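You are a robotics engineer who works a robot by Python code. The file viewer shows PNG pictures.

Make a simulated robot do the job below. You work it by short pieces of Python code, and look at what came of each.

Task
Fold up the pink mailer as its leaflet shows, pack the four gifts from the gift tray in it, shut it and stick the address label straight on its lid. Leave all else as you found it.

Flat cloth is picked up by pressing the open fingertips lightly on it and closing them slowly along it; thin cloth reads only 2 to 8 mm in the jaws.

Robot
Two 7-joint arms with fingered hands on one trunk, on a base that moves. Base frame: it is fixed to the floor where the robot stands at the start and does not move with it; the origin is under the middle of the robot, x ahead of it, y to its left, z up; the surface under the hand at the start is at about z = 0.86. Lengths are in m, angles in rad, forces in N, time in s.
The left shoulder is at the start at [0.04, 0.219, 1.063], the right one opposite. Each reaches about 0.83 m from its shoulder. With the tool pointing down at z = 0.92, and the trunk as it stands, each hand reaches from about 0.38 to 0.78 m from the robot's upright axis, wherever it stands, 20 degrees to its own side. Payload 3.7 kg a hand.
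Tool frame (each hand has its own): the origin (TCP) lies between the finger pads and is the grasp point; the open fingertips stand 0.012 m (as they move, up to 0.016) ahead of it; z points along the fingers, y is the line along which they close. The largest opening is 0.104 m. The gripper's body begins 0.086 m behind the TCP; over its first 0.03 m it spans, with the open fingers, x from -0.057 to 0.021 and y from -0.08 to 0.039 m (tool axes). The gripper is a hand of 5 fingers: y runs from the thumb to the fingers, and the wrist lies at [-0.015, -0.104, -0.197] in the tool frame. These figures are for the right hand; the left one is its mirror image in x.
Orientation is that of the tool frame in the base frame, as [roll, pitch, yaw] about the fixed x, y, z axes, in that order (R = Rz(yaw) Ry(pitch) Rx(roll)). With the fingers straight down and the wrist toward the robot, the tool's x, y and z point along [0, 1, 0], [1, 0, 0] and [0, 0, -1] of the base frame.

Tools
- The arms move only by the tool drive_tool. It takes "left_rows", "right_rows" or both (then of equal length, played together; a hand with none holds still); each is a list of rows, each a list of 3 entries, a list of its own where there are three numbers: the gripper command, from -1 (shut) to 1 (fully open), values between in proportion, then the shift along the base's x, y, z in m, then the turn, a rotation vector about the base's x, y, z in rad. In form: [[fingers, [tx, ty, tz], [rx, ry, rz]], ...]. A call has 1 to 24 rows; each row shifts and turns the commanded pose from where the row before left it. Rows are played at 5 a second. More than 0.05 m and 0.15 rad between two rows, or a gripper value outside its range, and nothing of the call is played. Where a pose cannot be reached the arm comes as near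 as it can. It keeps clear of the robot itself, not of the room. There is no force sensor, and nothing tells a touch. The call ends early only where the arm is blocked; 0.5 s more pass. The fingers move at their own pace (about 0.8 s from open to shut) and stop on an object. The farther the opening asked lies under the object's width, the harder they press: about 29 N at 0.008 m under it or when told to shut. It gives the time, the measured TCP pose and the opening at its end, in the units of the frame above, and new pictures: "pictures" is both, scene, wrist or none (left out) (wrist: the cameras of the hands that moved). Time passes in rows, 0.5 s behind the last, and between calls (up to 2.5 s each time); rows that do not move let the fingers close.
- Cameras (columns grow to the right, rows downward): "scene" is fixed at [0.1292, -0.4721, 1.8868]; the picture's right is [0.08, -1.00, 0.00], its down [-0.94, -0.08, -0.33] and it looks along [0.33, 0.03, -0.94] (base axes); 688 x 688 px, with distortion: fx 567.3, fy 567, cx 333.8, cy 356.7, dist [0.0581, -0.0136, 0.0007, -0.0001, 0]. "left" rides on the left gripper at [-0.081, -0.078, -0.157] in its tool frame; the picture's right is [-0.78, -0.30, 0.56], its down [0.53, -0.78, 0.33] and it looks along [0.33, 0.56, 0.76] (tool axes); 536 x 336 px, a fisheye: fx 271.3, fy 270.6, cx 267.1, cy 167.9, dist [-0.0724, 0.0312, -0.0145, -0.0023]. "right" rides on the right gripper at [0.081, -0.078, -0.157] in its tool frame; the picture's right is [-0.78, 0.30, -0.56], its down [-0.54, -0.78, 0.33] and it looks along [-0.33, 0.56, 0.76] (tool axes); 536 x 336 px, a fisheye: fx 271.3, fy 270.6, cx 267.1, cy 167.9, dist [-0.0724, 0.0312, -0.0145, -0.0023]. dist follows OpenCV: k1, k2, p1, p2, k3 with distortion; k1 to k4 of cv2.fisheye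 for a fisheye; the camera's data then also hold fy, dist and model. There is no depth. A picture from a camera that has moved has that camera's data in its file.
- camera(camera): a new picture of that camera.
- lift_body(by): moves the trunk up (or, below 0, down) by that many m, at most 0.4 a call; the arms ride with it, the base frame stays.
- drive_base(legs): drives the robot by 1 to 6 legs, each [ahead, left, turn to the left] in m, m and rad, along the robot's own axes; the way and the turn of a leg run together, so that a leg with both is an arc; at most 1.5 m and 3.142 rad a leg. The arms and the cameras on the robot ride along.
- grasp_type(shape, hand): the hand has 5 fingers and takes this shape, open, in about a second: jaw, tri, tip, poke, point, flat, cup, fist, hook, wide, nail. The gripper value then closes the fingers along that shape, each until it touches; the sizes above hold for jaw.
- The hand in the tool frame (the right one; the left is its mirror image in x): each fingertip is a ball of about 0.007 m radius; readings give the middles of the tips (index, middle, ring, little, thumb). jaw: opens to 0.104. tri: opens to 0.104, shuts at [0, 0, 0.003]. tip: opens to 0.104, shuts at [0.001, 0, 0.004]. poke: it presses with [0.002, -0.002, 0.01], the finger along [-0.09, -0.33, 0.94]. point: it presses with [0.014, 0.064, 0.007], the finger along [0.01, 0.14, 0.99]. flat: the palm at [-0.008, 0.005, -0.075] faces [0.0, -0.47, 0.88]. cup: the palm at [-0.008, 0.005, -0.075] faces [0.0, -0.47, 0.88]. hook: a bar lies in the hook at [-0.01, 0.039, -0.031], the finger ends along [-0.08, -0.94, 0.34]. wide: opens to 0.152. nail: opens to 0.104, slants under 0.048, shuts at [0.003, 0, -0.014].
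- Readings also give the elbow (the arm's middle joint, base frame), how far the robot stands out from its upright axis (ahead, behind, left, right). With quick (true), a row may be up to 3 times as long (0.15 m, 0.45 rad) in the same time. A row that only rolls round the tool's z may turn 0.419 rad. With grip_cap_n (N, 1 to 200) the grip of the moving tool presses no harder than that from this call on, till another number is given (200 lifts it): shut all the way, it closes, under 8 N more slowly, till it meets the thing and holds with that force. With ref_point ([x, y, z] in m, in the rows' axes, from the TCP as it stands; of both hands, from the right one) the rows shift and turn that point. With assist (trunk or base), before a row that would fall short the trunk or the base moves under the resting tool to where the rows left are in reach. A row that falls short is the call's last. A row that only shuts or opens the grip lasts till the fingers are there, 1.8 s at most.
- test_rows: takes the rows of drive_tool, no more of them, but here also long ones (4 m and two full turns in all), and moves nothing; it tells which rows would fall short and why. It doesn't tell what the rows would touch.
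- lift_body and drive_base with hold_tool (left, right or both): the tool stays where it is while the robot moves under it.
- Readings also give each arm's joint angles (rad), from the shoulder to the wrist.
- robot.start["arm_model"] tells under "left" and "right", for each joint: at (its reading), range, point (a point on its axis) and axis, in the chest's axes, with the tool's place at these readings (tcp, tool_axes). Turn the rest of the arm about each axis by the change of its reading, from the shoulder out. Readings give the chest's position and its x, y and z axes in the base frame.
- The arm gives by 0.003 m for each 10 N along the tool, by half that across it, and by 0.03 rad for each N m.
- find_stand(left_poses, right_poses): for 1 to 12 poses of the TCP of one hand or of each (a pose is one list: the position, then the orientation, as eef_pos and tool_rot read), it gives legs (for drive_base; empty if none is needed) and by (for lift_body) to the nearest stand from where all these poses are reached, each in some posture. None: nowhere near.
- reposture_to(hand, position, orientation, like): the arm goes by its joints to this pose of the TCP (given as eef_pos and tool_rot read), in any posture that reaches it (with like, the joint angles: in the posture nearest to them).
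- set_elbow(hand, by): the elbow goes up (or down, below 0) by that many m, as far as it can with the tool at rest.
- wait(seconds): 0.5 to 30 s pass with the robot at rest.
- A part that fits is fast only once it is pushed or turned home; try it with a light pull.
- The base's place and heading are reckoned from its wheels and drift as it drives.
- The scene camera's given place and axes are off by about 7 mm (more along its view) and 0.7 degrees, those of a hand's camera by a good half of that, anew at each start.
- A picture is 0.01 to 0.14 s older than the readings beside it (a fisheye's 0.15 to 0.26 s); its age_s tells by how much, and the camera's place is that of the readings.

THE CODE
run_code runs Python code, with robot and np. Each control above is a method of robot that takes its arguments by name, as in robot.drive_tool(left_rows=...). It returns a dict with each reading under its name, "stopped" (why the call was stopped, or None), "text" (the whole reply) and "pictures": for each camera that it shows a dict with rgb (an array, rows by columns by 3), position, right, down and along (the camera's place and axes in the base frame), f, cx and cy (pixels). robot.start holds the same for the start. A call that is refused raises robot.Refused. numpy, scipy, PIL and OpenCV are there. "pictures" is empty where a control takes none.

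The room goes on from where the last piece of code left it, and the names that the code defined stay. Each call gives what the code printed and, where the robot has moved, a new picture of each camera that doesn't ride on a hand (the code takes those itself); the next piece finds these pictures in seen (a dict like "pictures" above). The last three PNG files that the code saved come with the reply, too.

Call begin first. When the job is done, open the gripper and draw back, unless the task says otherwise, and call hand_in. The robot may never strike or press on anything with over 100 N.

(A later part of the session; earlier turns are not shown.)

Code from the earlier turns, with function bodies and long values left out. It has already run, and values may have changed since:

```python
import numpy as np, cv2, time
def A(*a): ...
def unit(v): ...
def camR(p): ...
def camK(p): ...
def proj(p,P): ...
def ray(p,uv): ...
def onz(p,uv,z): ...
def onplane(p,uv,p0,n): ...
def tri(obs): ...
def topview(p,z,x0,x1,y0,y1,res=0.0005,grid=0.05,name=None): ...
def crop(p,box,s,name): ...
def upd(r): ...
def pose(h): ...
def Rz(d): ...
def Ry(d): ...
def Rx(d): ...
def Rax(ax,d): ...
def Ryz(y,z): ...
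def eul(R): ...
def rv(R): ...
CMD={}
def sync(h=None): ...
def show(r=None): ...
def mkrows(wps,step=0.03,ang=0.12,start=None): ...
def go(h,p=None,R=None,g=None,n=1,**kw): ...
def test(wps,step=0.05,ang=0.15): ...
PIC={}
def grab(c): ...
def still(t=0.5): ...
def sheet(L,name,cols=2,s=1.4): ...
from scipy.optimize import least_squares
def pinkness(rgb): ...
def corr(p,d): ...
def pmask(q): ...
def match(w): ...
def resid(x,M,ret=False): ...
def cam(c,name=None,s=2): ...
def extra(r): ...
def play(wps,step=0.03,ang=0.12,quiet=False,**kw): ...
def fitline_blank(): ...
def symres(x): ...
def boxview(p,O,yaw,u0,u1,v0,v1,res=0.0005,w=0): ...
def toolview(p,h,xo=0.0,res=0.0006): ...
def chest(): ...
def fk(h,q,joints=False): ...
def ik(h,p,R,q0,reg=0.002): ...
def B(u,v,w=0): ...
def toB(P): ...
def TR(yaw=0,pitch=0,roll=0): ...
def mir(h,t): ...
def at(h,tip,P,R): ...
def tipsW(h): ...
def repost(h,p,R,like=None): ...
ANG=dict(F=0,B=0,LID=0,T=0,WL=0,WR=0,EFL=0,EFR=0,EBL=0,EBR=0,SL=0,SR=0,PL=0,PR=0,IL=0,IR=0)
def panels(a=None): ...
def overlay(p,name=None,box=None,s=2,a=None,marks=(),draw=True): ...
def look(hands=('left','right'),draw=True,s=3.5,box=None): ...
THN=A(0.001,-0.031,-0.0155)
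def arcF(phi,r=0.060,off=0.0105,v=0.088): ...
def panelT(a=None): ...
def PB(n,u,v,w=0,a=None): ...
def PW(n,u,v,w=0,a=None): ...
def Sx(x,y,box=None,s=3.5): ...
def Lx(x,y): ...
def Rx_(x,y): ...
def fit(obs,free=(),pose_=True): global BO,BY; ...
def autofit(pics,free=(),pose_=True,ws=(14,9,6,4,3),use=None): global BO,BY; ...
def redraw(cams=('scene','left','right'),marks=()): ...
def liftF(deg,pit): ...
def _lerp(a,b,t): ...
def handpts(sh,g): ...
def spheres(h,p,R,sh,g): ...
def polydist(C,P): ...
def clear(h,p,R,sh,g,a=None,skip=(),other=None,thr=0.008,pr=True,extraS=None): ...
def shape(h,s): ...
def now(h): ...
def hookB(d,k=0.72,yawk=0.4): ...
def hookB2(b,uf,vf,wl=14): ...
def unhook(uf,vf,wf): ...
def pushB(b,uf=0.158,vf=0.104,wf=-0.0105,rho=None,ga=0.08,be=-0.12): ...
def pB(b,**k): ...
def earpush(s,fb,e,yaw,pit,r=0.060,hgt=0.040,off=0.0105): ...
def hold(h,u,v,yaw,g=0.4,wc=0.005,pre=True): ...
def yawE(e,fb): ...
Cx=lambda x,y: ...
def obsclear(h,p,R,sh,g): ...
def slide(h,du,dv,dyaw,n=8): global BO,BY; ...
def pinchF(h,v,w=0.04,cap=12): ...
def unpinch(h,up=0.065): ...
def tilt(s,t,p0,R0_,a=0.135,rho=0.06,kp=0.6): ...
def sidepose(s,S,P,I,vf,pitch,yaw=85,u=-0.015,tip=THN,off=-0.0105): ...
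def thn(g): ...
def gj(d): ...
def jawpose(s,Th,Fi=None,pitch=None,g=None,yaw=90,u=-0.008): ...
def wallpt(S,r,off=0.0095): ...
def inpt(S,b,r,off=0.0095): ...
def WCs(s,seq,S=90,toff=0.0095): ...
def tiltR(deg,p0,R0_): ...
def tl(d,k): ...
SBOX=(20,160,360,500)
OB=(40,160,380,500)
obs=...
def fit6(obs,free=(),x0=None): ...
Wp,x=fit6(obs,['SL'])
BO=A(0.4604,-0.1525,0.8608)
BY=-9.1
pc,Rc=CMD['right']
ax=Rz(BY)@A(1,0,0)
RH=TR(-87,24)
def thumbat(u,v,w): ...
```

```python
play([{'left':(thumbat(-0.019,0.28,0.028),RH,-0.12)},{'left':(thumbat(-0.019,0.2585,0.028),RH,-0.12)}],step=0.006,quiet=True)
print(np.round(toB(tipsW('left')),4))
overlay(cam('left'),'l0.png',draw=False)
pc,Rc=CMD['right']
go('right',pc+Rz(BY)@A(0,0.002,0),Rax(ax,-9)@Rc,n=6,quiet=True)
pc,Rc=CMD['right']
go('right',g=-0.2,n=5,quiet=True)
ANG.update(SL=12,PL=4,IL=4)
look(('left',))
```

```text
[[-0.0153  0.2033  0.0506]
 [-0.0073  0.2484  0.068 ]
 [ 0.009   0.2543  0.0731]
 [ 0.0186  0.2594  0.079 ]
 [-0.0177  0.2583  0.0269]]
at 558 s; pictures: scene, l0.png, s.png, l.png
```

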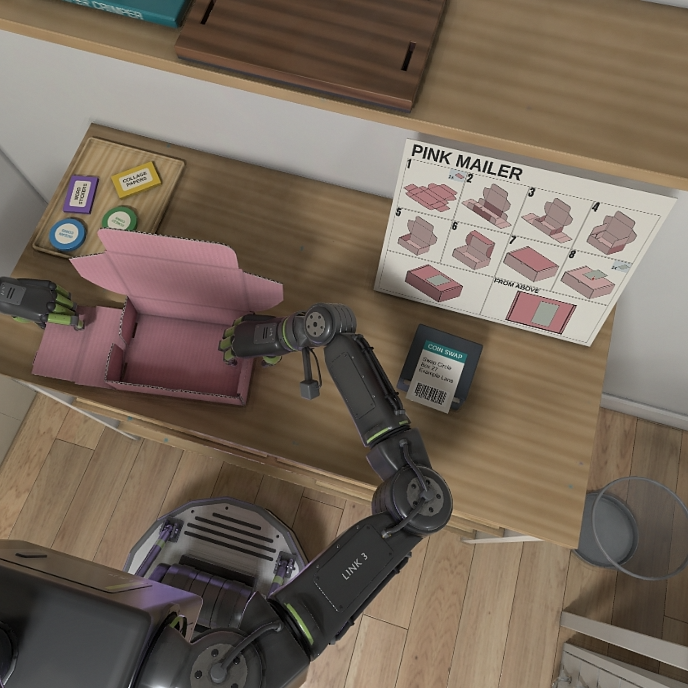

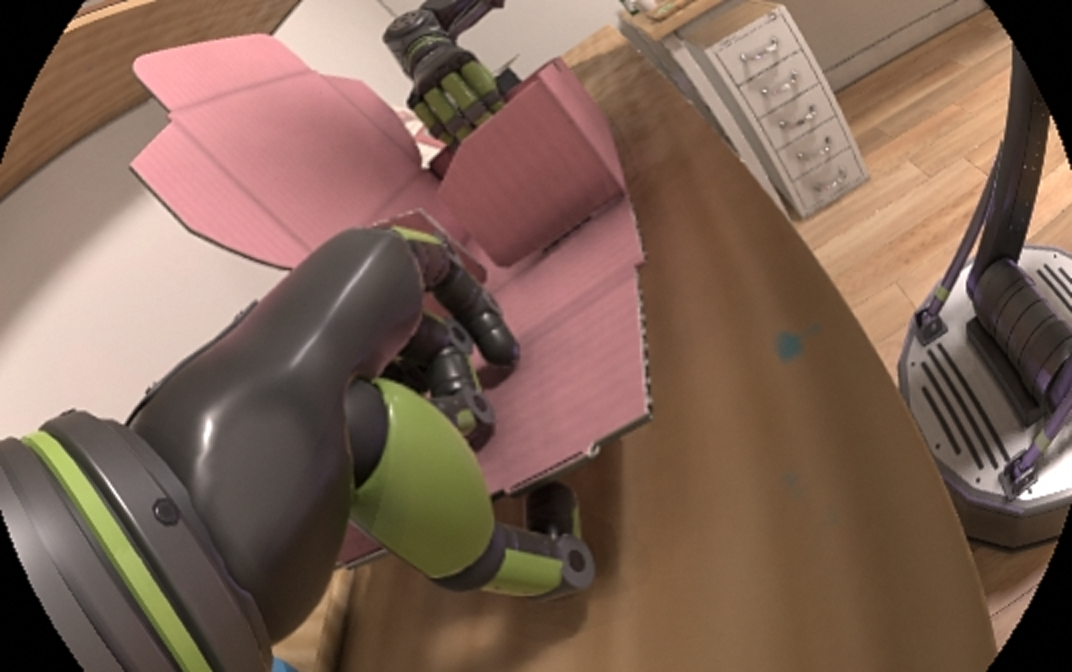

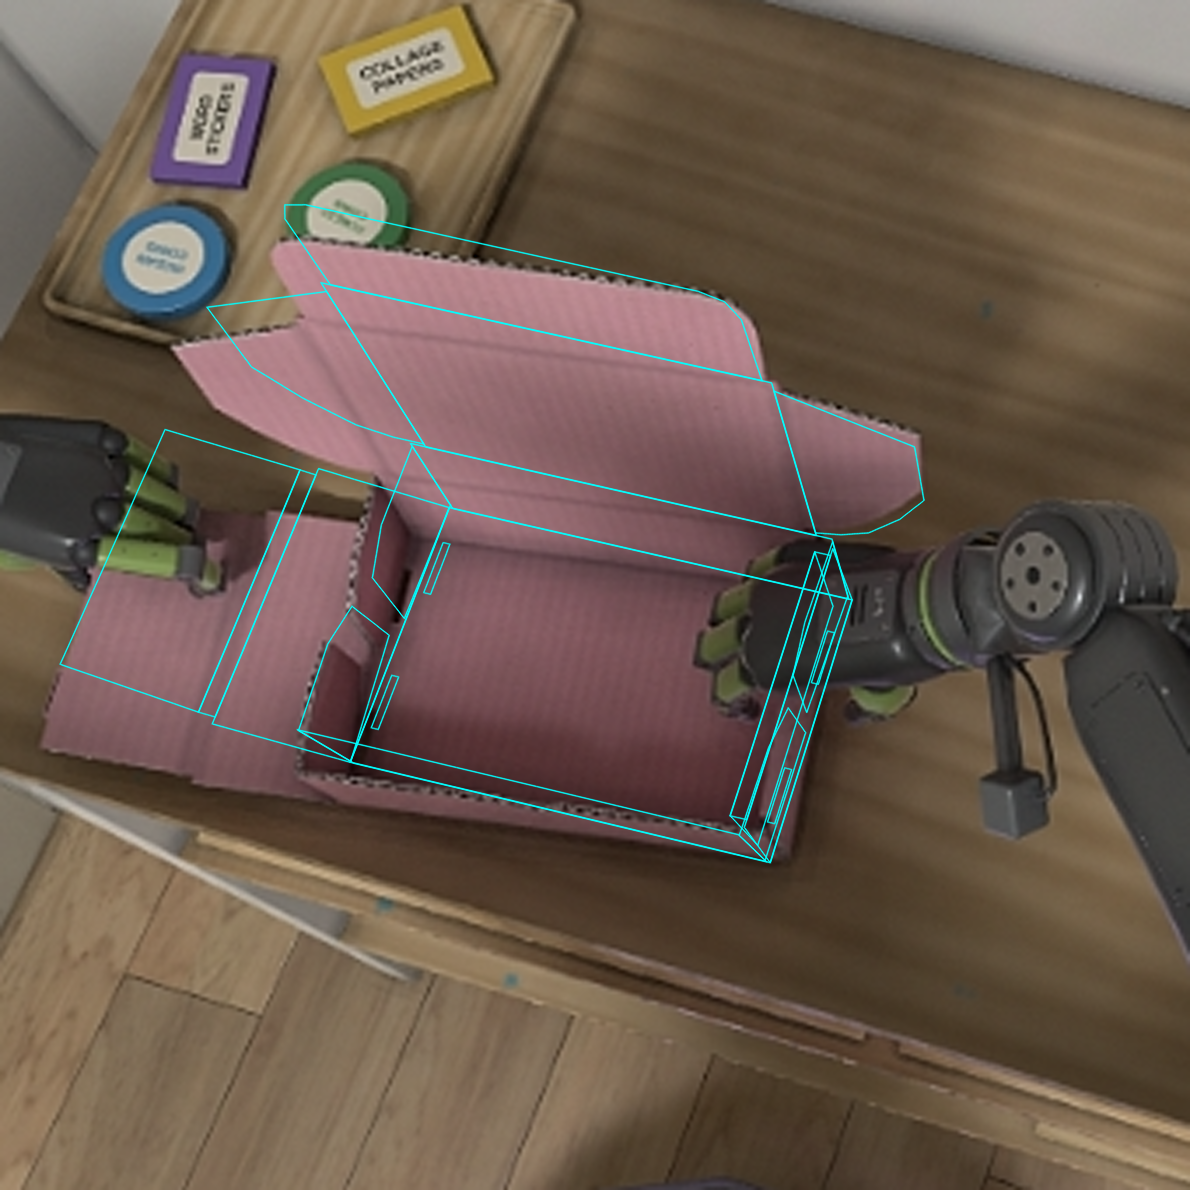

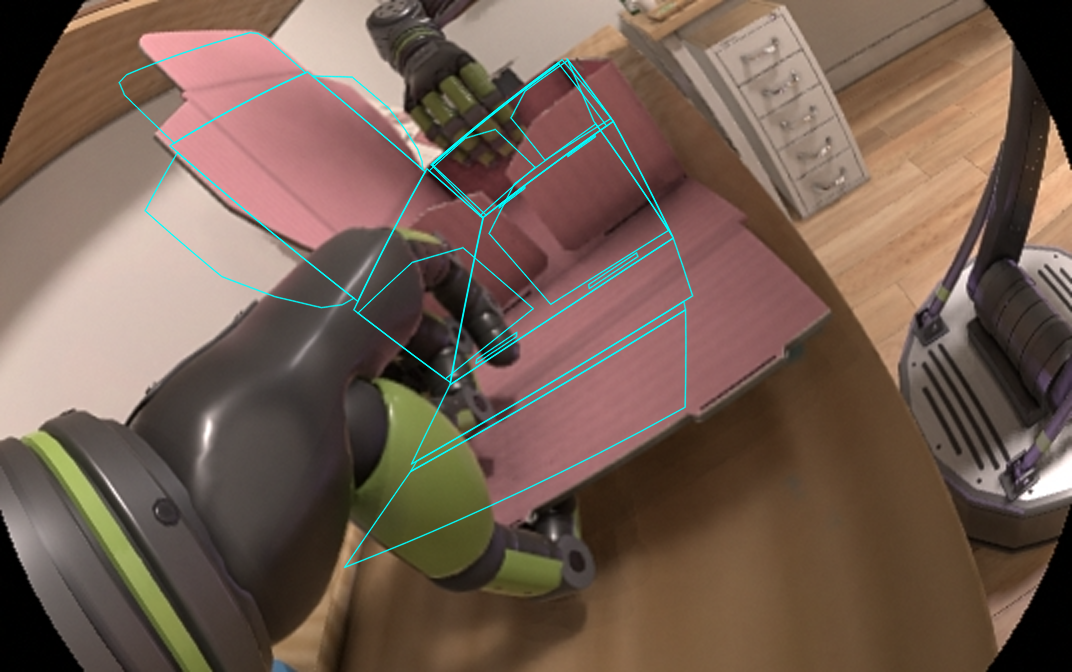

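```python
ANG.update(SL=3,PL=1,IL=1)
obs=[(Sx(41,747),'IL',(-.070,.270)),(Sx(191,783),'SL',(-.077,.191)),(Sx(268,513),'SL',(.077,.191)),(Lx(830,311),'IL',(-.070,.270)),(Lx(747,215),'SL',(-.077,.191)),(Sx(791,858),'floor',(-.077,-.118)),(Lx(686,177),'floor',(-.077,.118)),(Lx(156,131),'WL',(.271,.172)),(Sx(173,348),'WL',(.271,.172)),(Sx(919,437),'WR',(.271,-.172))]
Wp,x=fit6(obs,['SL'])
BO=A(x[0],x[1]-0.001,0.8608); BY=x[3]
print(np.round(toB(tipsW('left')),4),np.round(toB(tipsW('right')),4))
p,R=CMD['right']
go('right',p+A(0,0,0.07),step=0.02,quiet=True)
Rp=TR(10,0); pp=B(-0.008,-0.03,0.006)
clear('right',B(-0.008,-0.03,0.013),Rp,'jaw',0.4,thr=0.02)
r=test([{'right':(B(-0.02,-0.07,0.12),TR(45,0),0.4)},{'right':(pp+A(0,0,0.11),Rp,0.4)},{'right':(pp,Rp,0.4)}])
```

```text
[ 0.4496 -0.1504  0.8682 -1.9243  4.4213 -0.3456  2.8846] [0.7 2.3 1.2 0.9 0.4 2.1 3.2 2.4 0.1 3.2]
[[0.0208 0.2029 0.0507]
 [0.0345 0.2467 0.068 ]
 [0.0513 0.2505 0.0731]
 [0.0615 0.2544 0.0791]
 [0.026  0.2583 0.0254]] [[-0.0127 -0.093   0.0442]
 [ 0.0051 -0.0921  0.0445]
 [ 0.0218 -0.0921  0.0474]
 [ 0.0366 -0.0935  0.0607]
 [-0.0028 -0.1471  0.0313]]
   [(0.0, 'm3', 'floor'), (0.4, 'i3', 'floor'), (1.4, 't3', 'floor'), (3.5, 'm3', 'table'), (3.9, 'i3', 'table'), (4.0, 'r3', 'floor'), (4.9, 't3', 'table')]
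every row is in reach
right fingertips at the last pose, as now bent (base frame): [[0.466, -0.169, 0.863], [0.468, -0.186, 0.863], [0.472, -0.203, 0.866], [0.475, -0.216, 0.879], [0.412, -0.184, 0.864]]
at 559 s; pictures: scene
```

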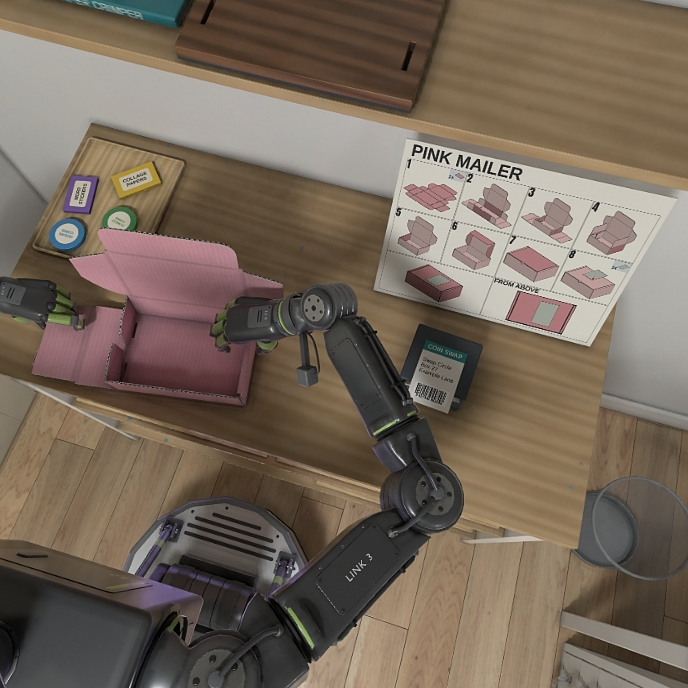

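```python
play([{'right':(B(-0.02,-0.07,0.125),TR(45,0),0.4)},{'right':(pp+A(0,0,0.115),Rp,0.4)},{'right':(pp+A(0,0,0.025),Rp,0.4),'step':0.02},{'right':(pp,Rp,0.4),'step':0.004}])
ANG.update(SL=10,PL=4,IL=4)
autofit([cam('scene'),cam('right'),cam('left')],['B','LID','T','F'],pose_=True,ws=(9,6,4,3))
print(np.round(toB(tipsW('left')),4),np.round(toB(tipsW('right')),4))
redraw()
```

```text
L [0.4803 0.0721 0.8864] [155.7   0.2  -6.4] open 0.0447  err [ 0.5  0.9 -0.8] ang 0.5 q [ 1.01  1.15 -1.32  1.34  2.55 -1.19 -1.72] elb [0.25 0.33 1.12]
R [ 0.4397 -0.1773  0.8742] [179.6  -0.1  98.1] open 0.0716  err [-0.9  3.8  7.4] ang 0.4 q [ 1.32  0.32 -1.69  1.84  0.65 -1.25  1.36] elb [ 0.26 -0.48  1.12]
t 565.5 stopped None
BO [ 0.4499 -0.1521  0.8608] BY -1.80 {'B': 87.4, 'LID': -0.8, 'T': 1.4, 'F': 85.2} n 562 med 0.51
[[0.0206 0.2036 0.0507]
 [0.0343 0.2473 0.068 ]
 [0.0512 0.251  0.0732]
 [0.0613 0.2549 0.0791]
 [0.0244 0.2588 0.0272]] [[ 0.0317 -0.0122  0.0091]
 [ 0.0349 -0.0284  0.0105]
 [ 0.0376 -0.0459  0.0127]
 [ 0.0424 -0.0598  0.0265]
 [-0.0544 -0.0342  0.01  ]]
at 565 s; pictures: scene, s.png, l.png, r.png
```

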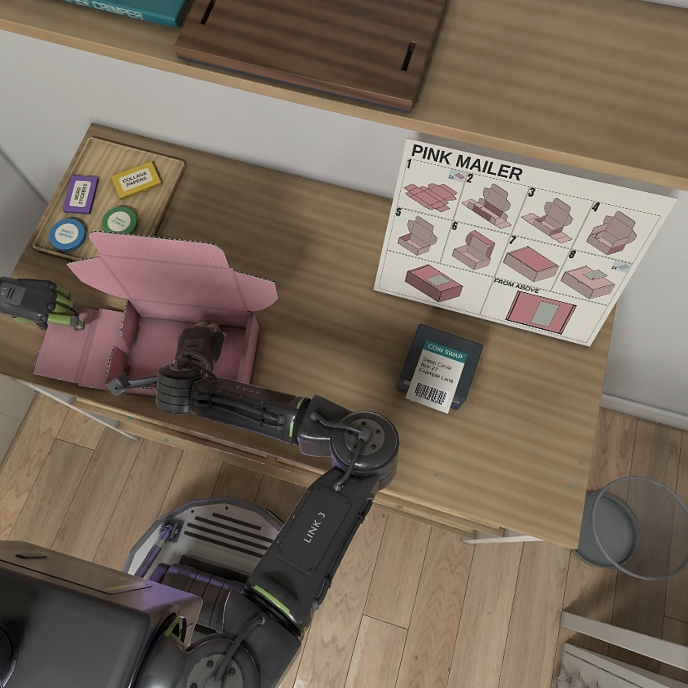

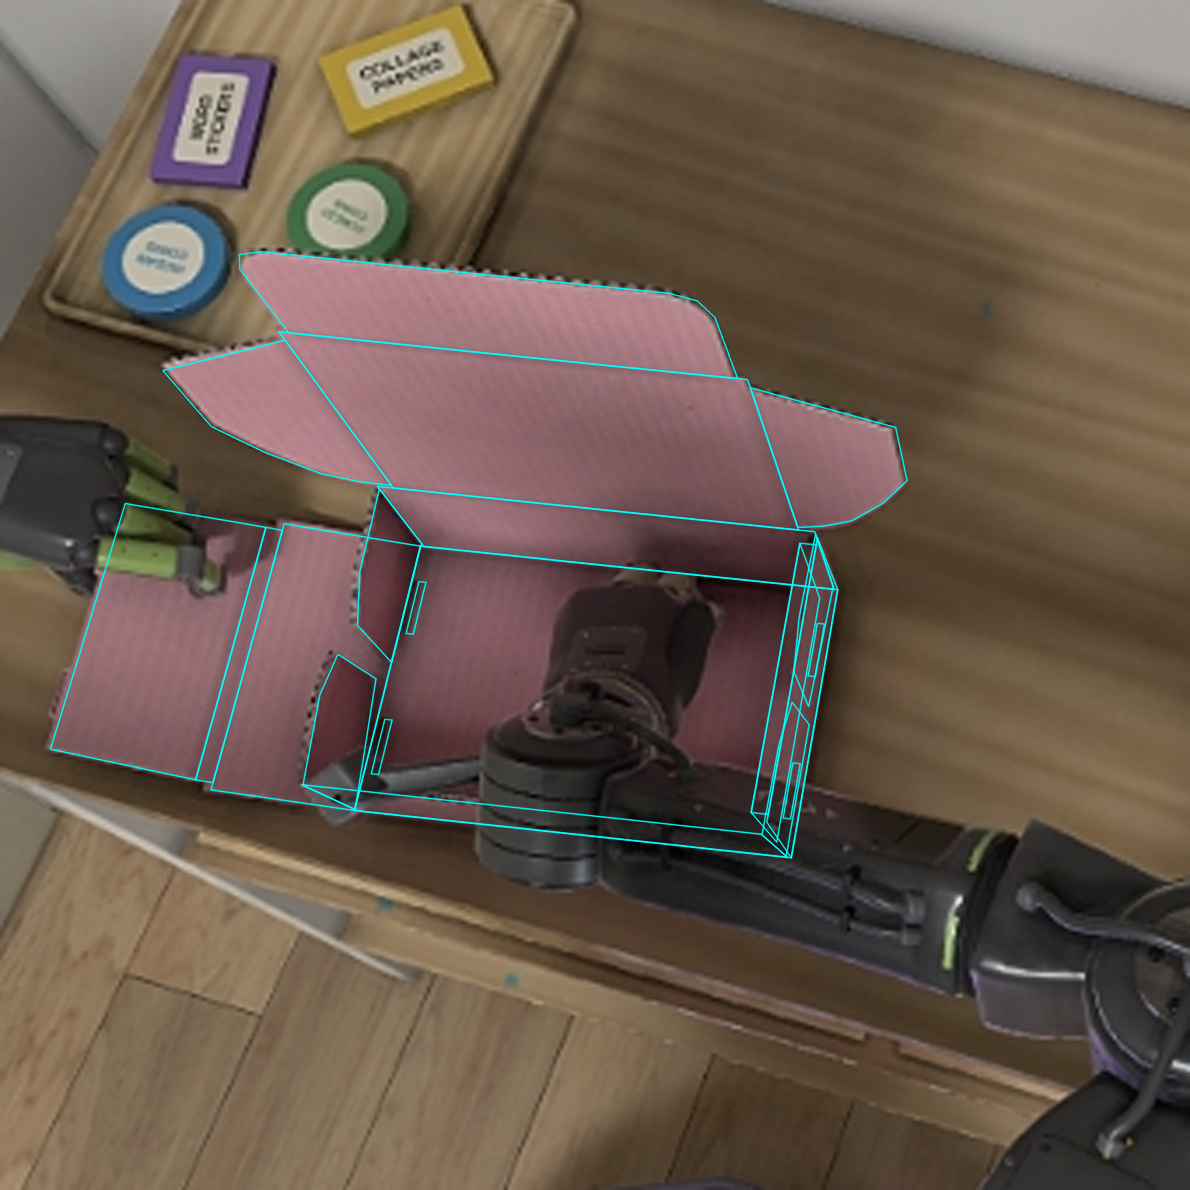

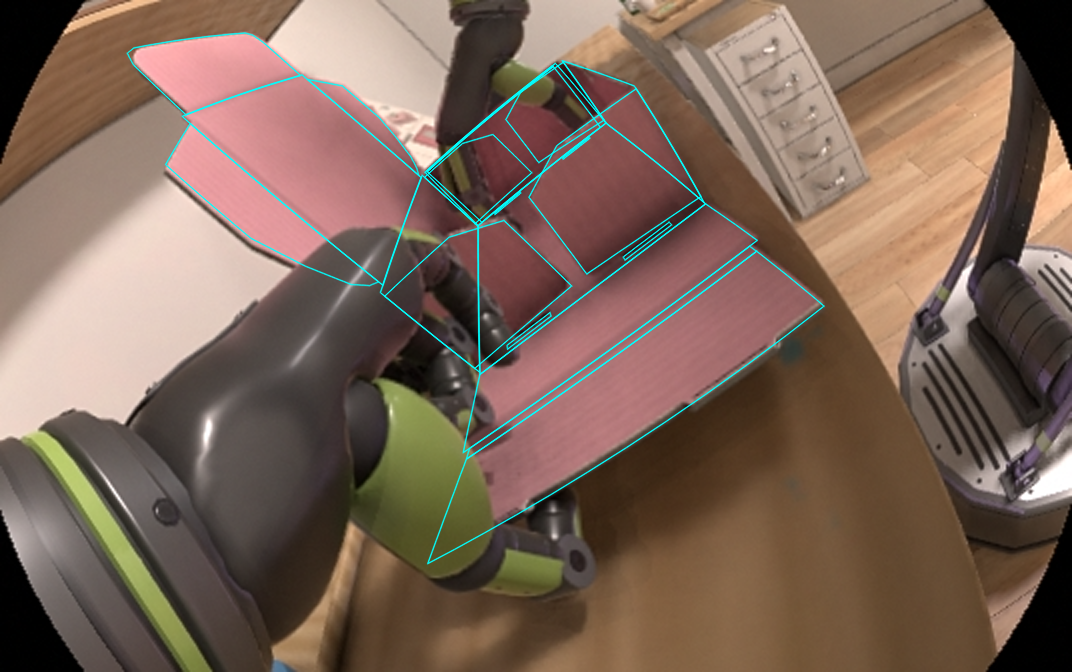

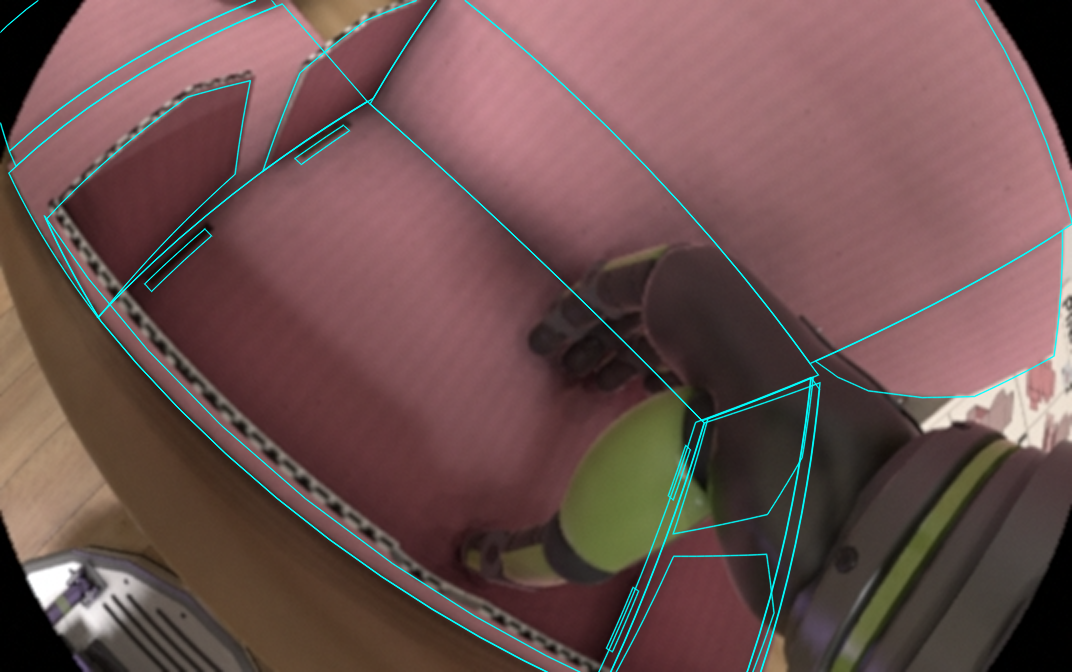

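```python
s=1;h='left'
seq=[(14,5,5,.259,24,0.015,92),(22,6,6,.258,24,0.004,90),(35,8,8,.256,24,-0.007,87),(50,9,9,.253,24,-0.012,85),(70,12,12,.25,22,-0.012,85),(88,13,13,.25,20,-0.012,85)]
W=[]
for S,P,I,vf,pt,u,yw in seq:
    p,R,a,C=sidepose(1,S,P,I,vf,pt,yaw=yw,u=u)
    print((S,P,I),np.round(C,4),end=' '); clear(h,p,R,'nail',-0.12,a,other=now('right'))
    W.append({h:(p,R,-0.12)})
r=test(W)
if 'every row' in r['text']:
    play(W[:4],step=0.008)
    ANG.update(SL=50,PL=8,IL=8)
    look()
```

```text
(14, 5, 5) [0.015  0.2555 0.035 ]    [(1.3, 't3', 'IL'), (6.0, 't2', 'IL')]
(22, 6, 6) [0.004  0.2476 0.0553]    [(1.2, 't3', 'IL'), (7.9, 't2', 'IL')]
(35, 8, 8) [-0.007   0.2277  0.085 ]    [(0.9, 't3', 'IL')]
(50, 9, 9) [-0.012   0.1991  0.1089]    [(0.8, 't3', 'IL')]
(70, 12, 12) [-0.012   0.1511  0.1281]    [(0.6, 't3', 'IL'), (6.0, 'r2', 'IL'), (6.1, 'm2', 'IL'), (6.5, 'r3', 'IL'), (6.6, 'm3', 'IL')]
(88, 13, 13) [-0.012   0.108   0.1317]    [(0.6, 't3', 'IL'), (5.4, 'm2', 'IL'), (5.9, 'm3', 'IL')]
every row is in reach
left fingertips at the last pose, as now bent (base frame): [[0.446, -0.101, 1.011], [0.453, -0.057, 1.03], [0.469, -0.05, 1.037], [0.48, -0.047, 1.043], [0.441, -0.044, 0.991]]
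L [0.448  0.013  0.9659] [155.9   0.1   3. ] open 0.0457  err [ 0.9  0.2 -2.2] ang 0.2 q [ 1.08  1.31 -1.27  1.81  2.43 -0.86 -1.3 ] elb [0.22 0.36 1.15]
R [ 0.4409 -0.1791  0.874 ] [179.5   0.   98.1] open 0.0731  err [0.3 2.  7.2] ang 0.6 q [ 1.32  0.32 -1.69  1.84  0.64 -1.26  1.36] elb [ 0.26 -0.49  1.11]
t 569.0 stopped None
at 569 s; pictures: scene, s.png, l.png, r.png
```

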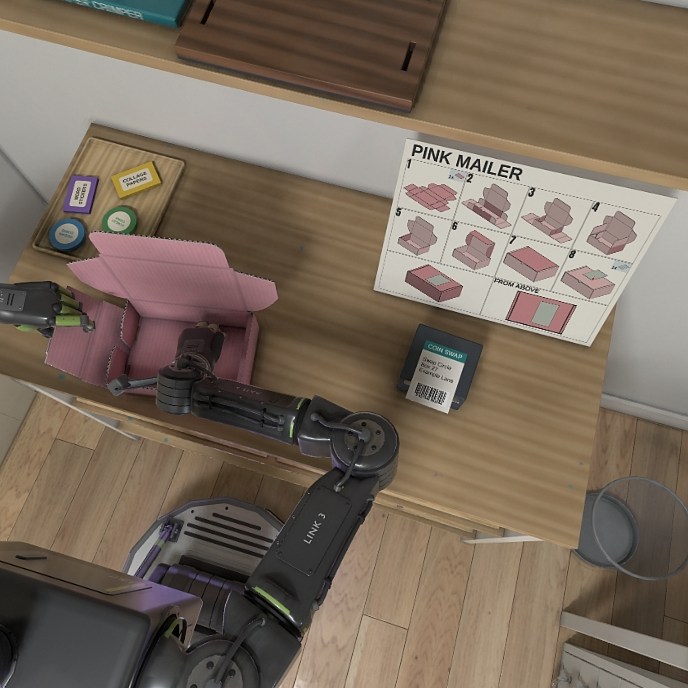

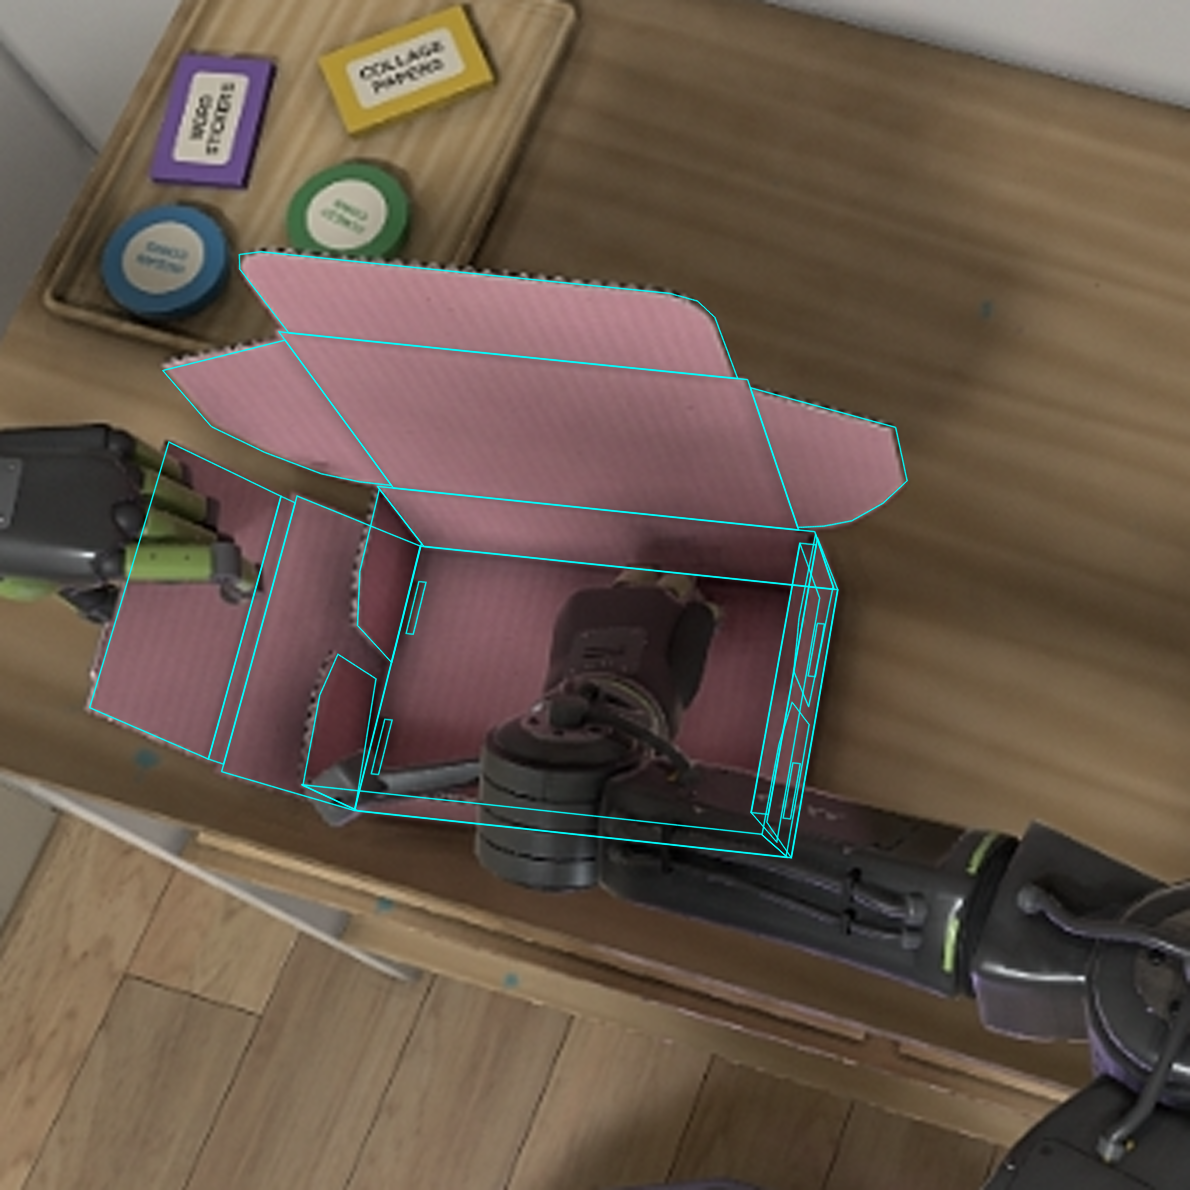

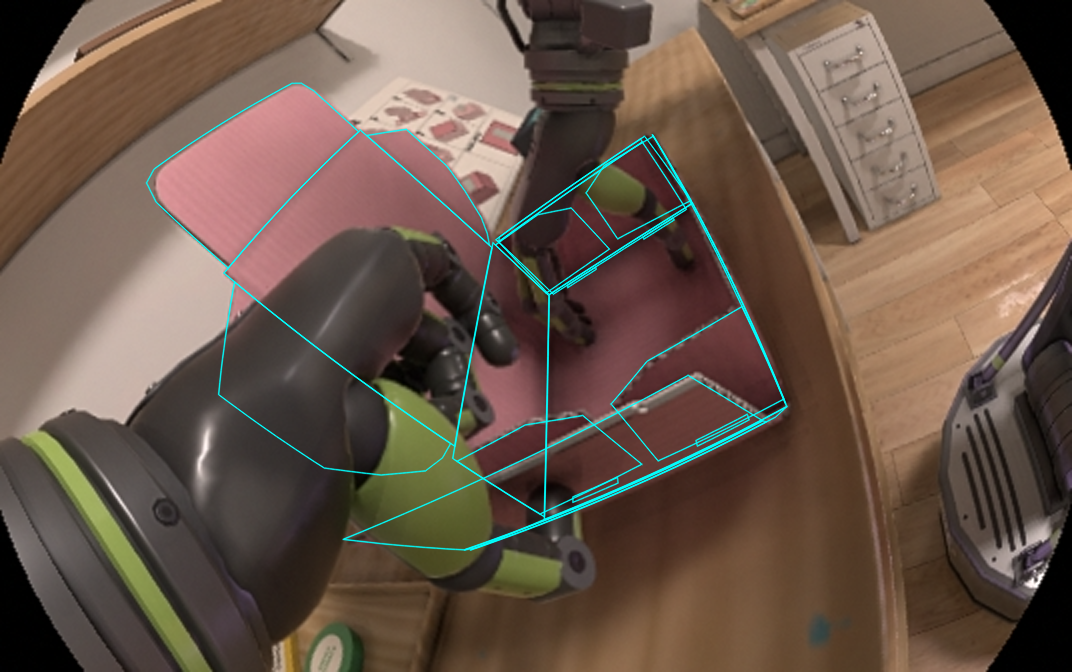

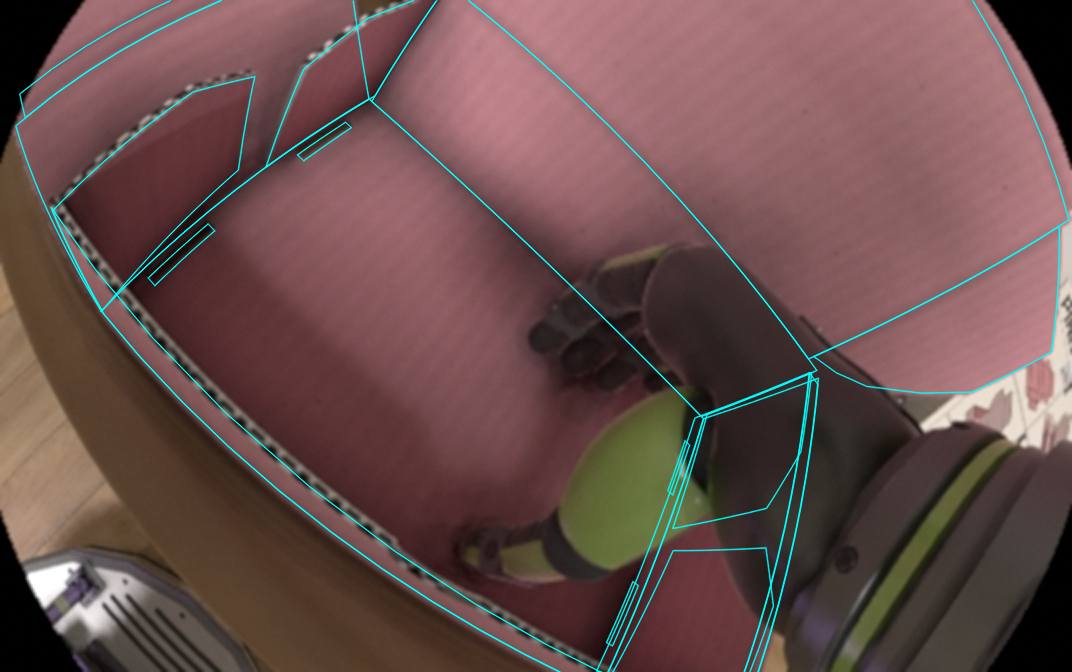

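```python
play(W[4:6],step=0.01)
ANG.update(SL=88,PL=13,IL=13)
look()
seq=[(90,22,22,.25,20,-0.12),(90,31,31,.25,20,-0.2),(90,39,39,.25,20,-0.6),(90,46,46,.25,13,-0.85),(90,52,52,.25,5,-0.85),(90,57,57,.25,0,-0.85)]
W=[]
for S,P,I,vf,pt,g in seq:
    p,R,a,C=sidepose(1,S,P,I,vf,pt,yaw=90,u=-0.01,tip=thn(g))
    print((S,P,I),np.round(C,4),end=' '); clear(h,p,R,'nail',g,a,other=now('right'),thr=0.015)
    W.append({h:(p,R,g)})
r=test(W)
```

```text
L [ 0.4469 -0.077   0.9861] [160.    0.1   2.9] open 0.0457  err [ 2.7  1.1 -2.4] ang 0.3 q [ 1.26  1.11 -1.36  1.9   2.11 -0.75 -0.86] elb [0.27 0.32 1.15]
R [ 0.441  -0.179   0.8739] [179.3   0.   98. ] open 0.0717  err [0.4 2.1 7.1] ang 0.7 q [ 1.32  0.32 -1.69  1.84  0.64 -1.26  1.36] elb [ 0.26 -0.49  1.12]
t 571.7 stopped None
(90, 22, 22) [-0.01    0.0873  0.1245]    [(0.7, 't3', 'IL'), (10.4, 'm2', 'IL'), (10.9, 'm3', 'IL'), (12.5, 't2', 'IL')]
(90, 31, 31) [-0.01    0.074   0.1133]    [(0.9, 't3', 'IL'), (7.1, 't2', 'IL')]
(90, 39, 39) [-0.01    0.0655  0.1004]    [(1.1, 't3', 'IL'), (1.8, 't2', 'IL'), (12.4, 'i3', 'IL')]
(90, 46, 46) [-0.01    0.0611  0.0877]    [(-0.6, 't2', 'IL'), (-0.1, 't3', 'IL'), (6.4, 'i3', 'IL')]
(90, 52, 52) [-0.01    0.0598  0.0763]    [(-2.0, 't2', 'IL'), (-1.5, 't3', 'IL'), (7.4, 'i1', 'otherhand'), (7.9, 'i2', 'otherhand'), (7.9, 'i3', 'IL'), (12.1, 'm1', 'otherhand'), (12.6, 'm2', 'otherhand')]
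(90, 57, 57) [-0.01    0.0605  0.0668]    [(-3.7, 't2', 'IL'), (-3.2, 't3', 'IL'), (8.5, 'i1', 'otherhand'), (9.0, 'i2', 'otherhand'), (9.7, 'i3', 'IL'), (10.0, 'm1', 'otherhand'), (14.4, 'r1', 'otherhand')]
every row is in reach
left fingertips at the last pose, as now bent (base frame): [[0.441, -0.133, 0.925], [0.452, -0.099, 0.958], [0.468, -0.097, 0.966], [0.479, -0.096, 0.973], [0.442, -0.072, 0.926]]
at 572 s; pictures: scene, s.png, l.png, r.png
```

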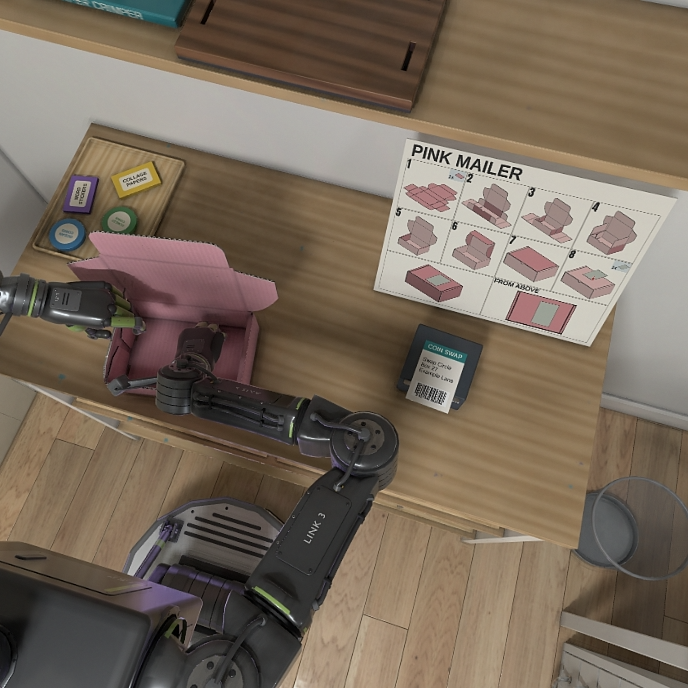

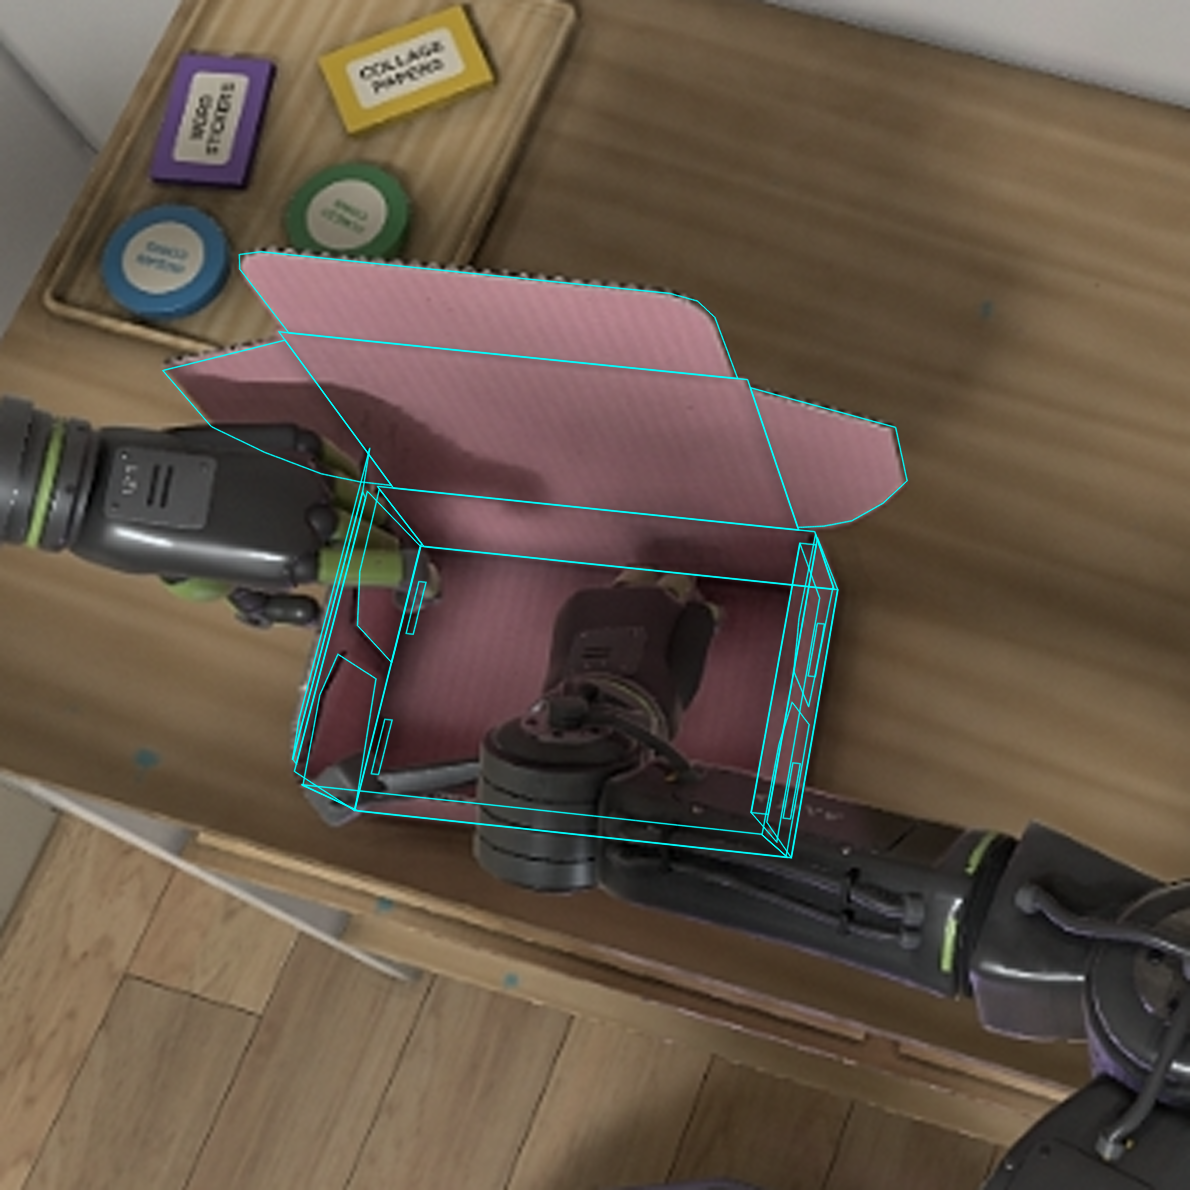

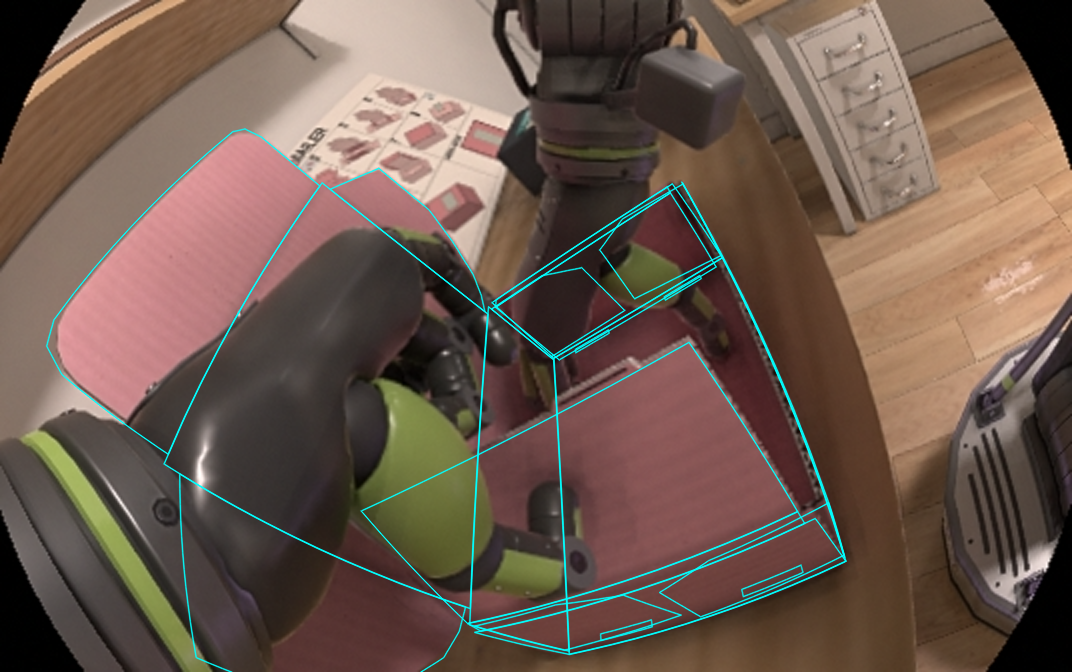

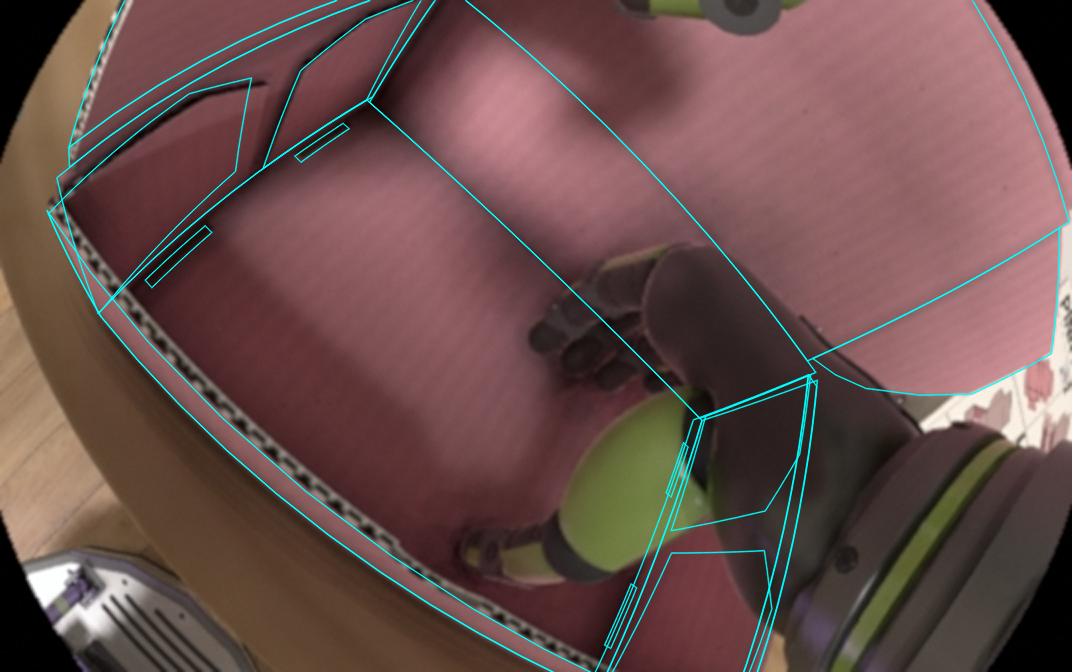

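```python
seq=[(90,22,22,.25,20,-0.12),(90,31,31,.25,20,-0.2),(90,39,39,.249,20,-0.6),(90,46,46,.248,13,-0.85),(90,52,52,.247,6,-0.85),(90,56,56,.247,2,-0.85)]
W=[]
for S,P,I,vf,pt,g in seq:
    p,R,a,C=sidepose(1,S,P,I,vf,pt,yaw=90,u=-0.01,tip=thn(g)); W.append({h:(p,R,g)})
play(W,step=0.005); still(0.5)
ANG.update(SL=89,PL=56,IL=56)
print(np.round(toB(tipsW(h)),4))
look()
```

```text
L [ 0.4435 -0.1007  0.9173] [178.1  -0.1  -1.5] open 0.0096  err [1.  0.7 1.8] ang 0.3 q [ 1.38  0.88 -1.58  1.82  1.78 -0.86 -0.61] elb [0.32 0.26 1.15]
R [ 0.4409 -0.1789  0.8738] [179.4  -0.1  98. ] open 0.0716  err [0.3 2.2 7. ] ang 0.6 q [ 1.32  0.32 -1.69  1.84  0.65 -1.26  1.36] elb [ 0.26 -0.49  1.11]
t 576.6 stopped None
[[-0.0121  0.0405  0.071 ]
 [-0.      0.0563  0.104 ]
 [ 0.0165  0.0594  0.1129]
 [ 0.0289  0.0614  0.1187]
 [-0.01    0.0643  0.0717]]
at 577 s; pictures: scene, s.png, l.png, r.png
```

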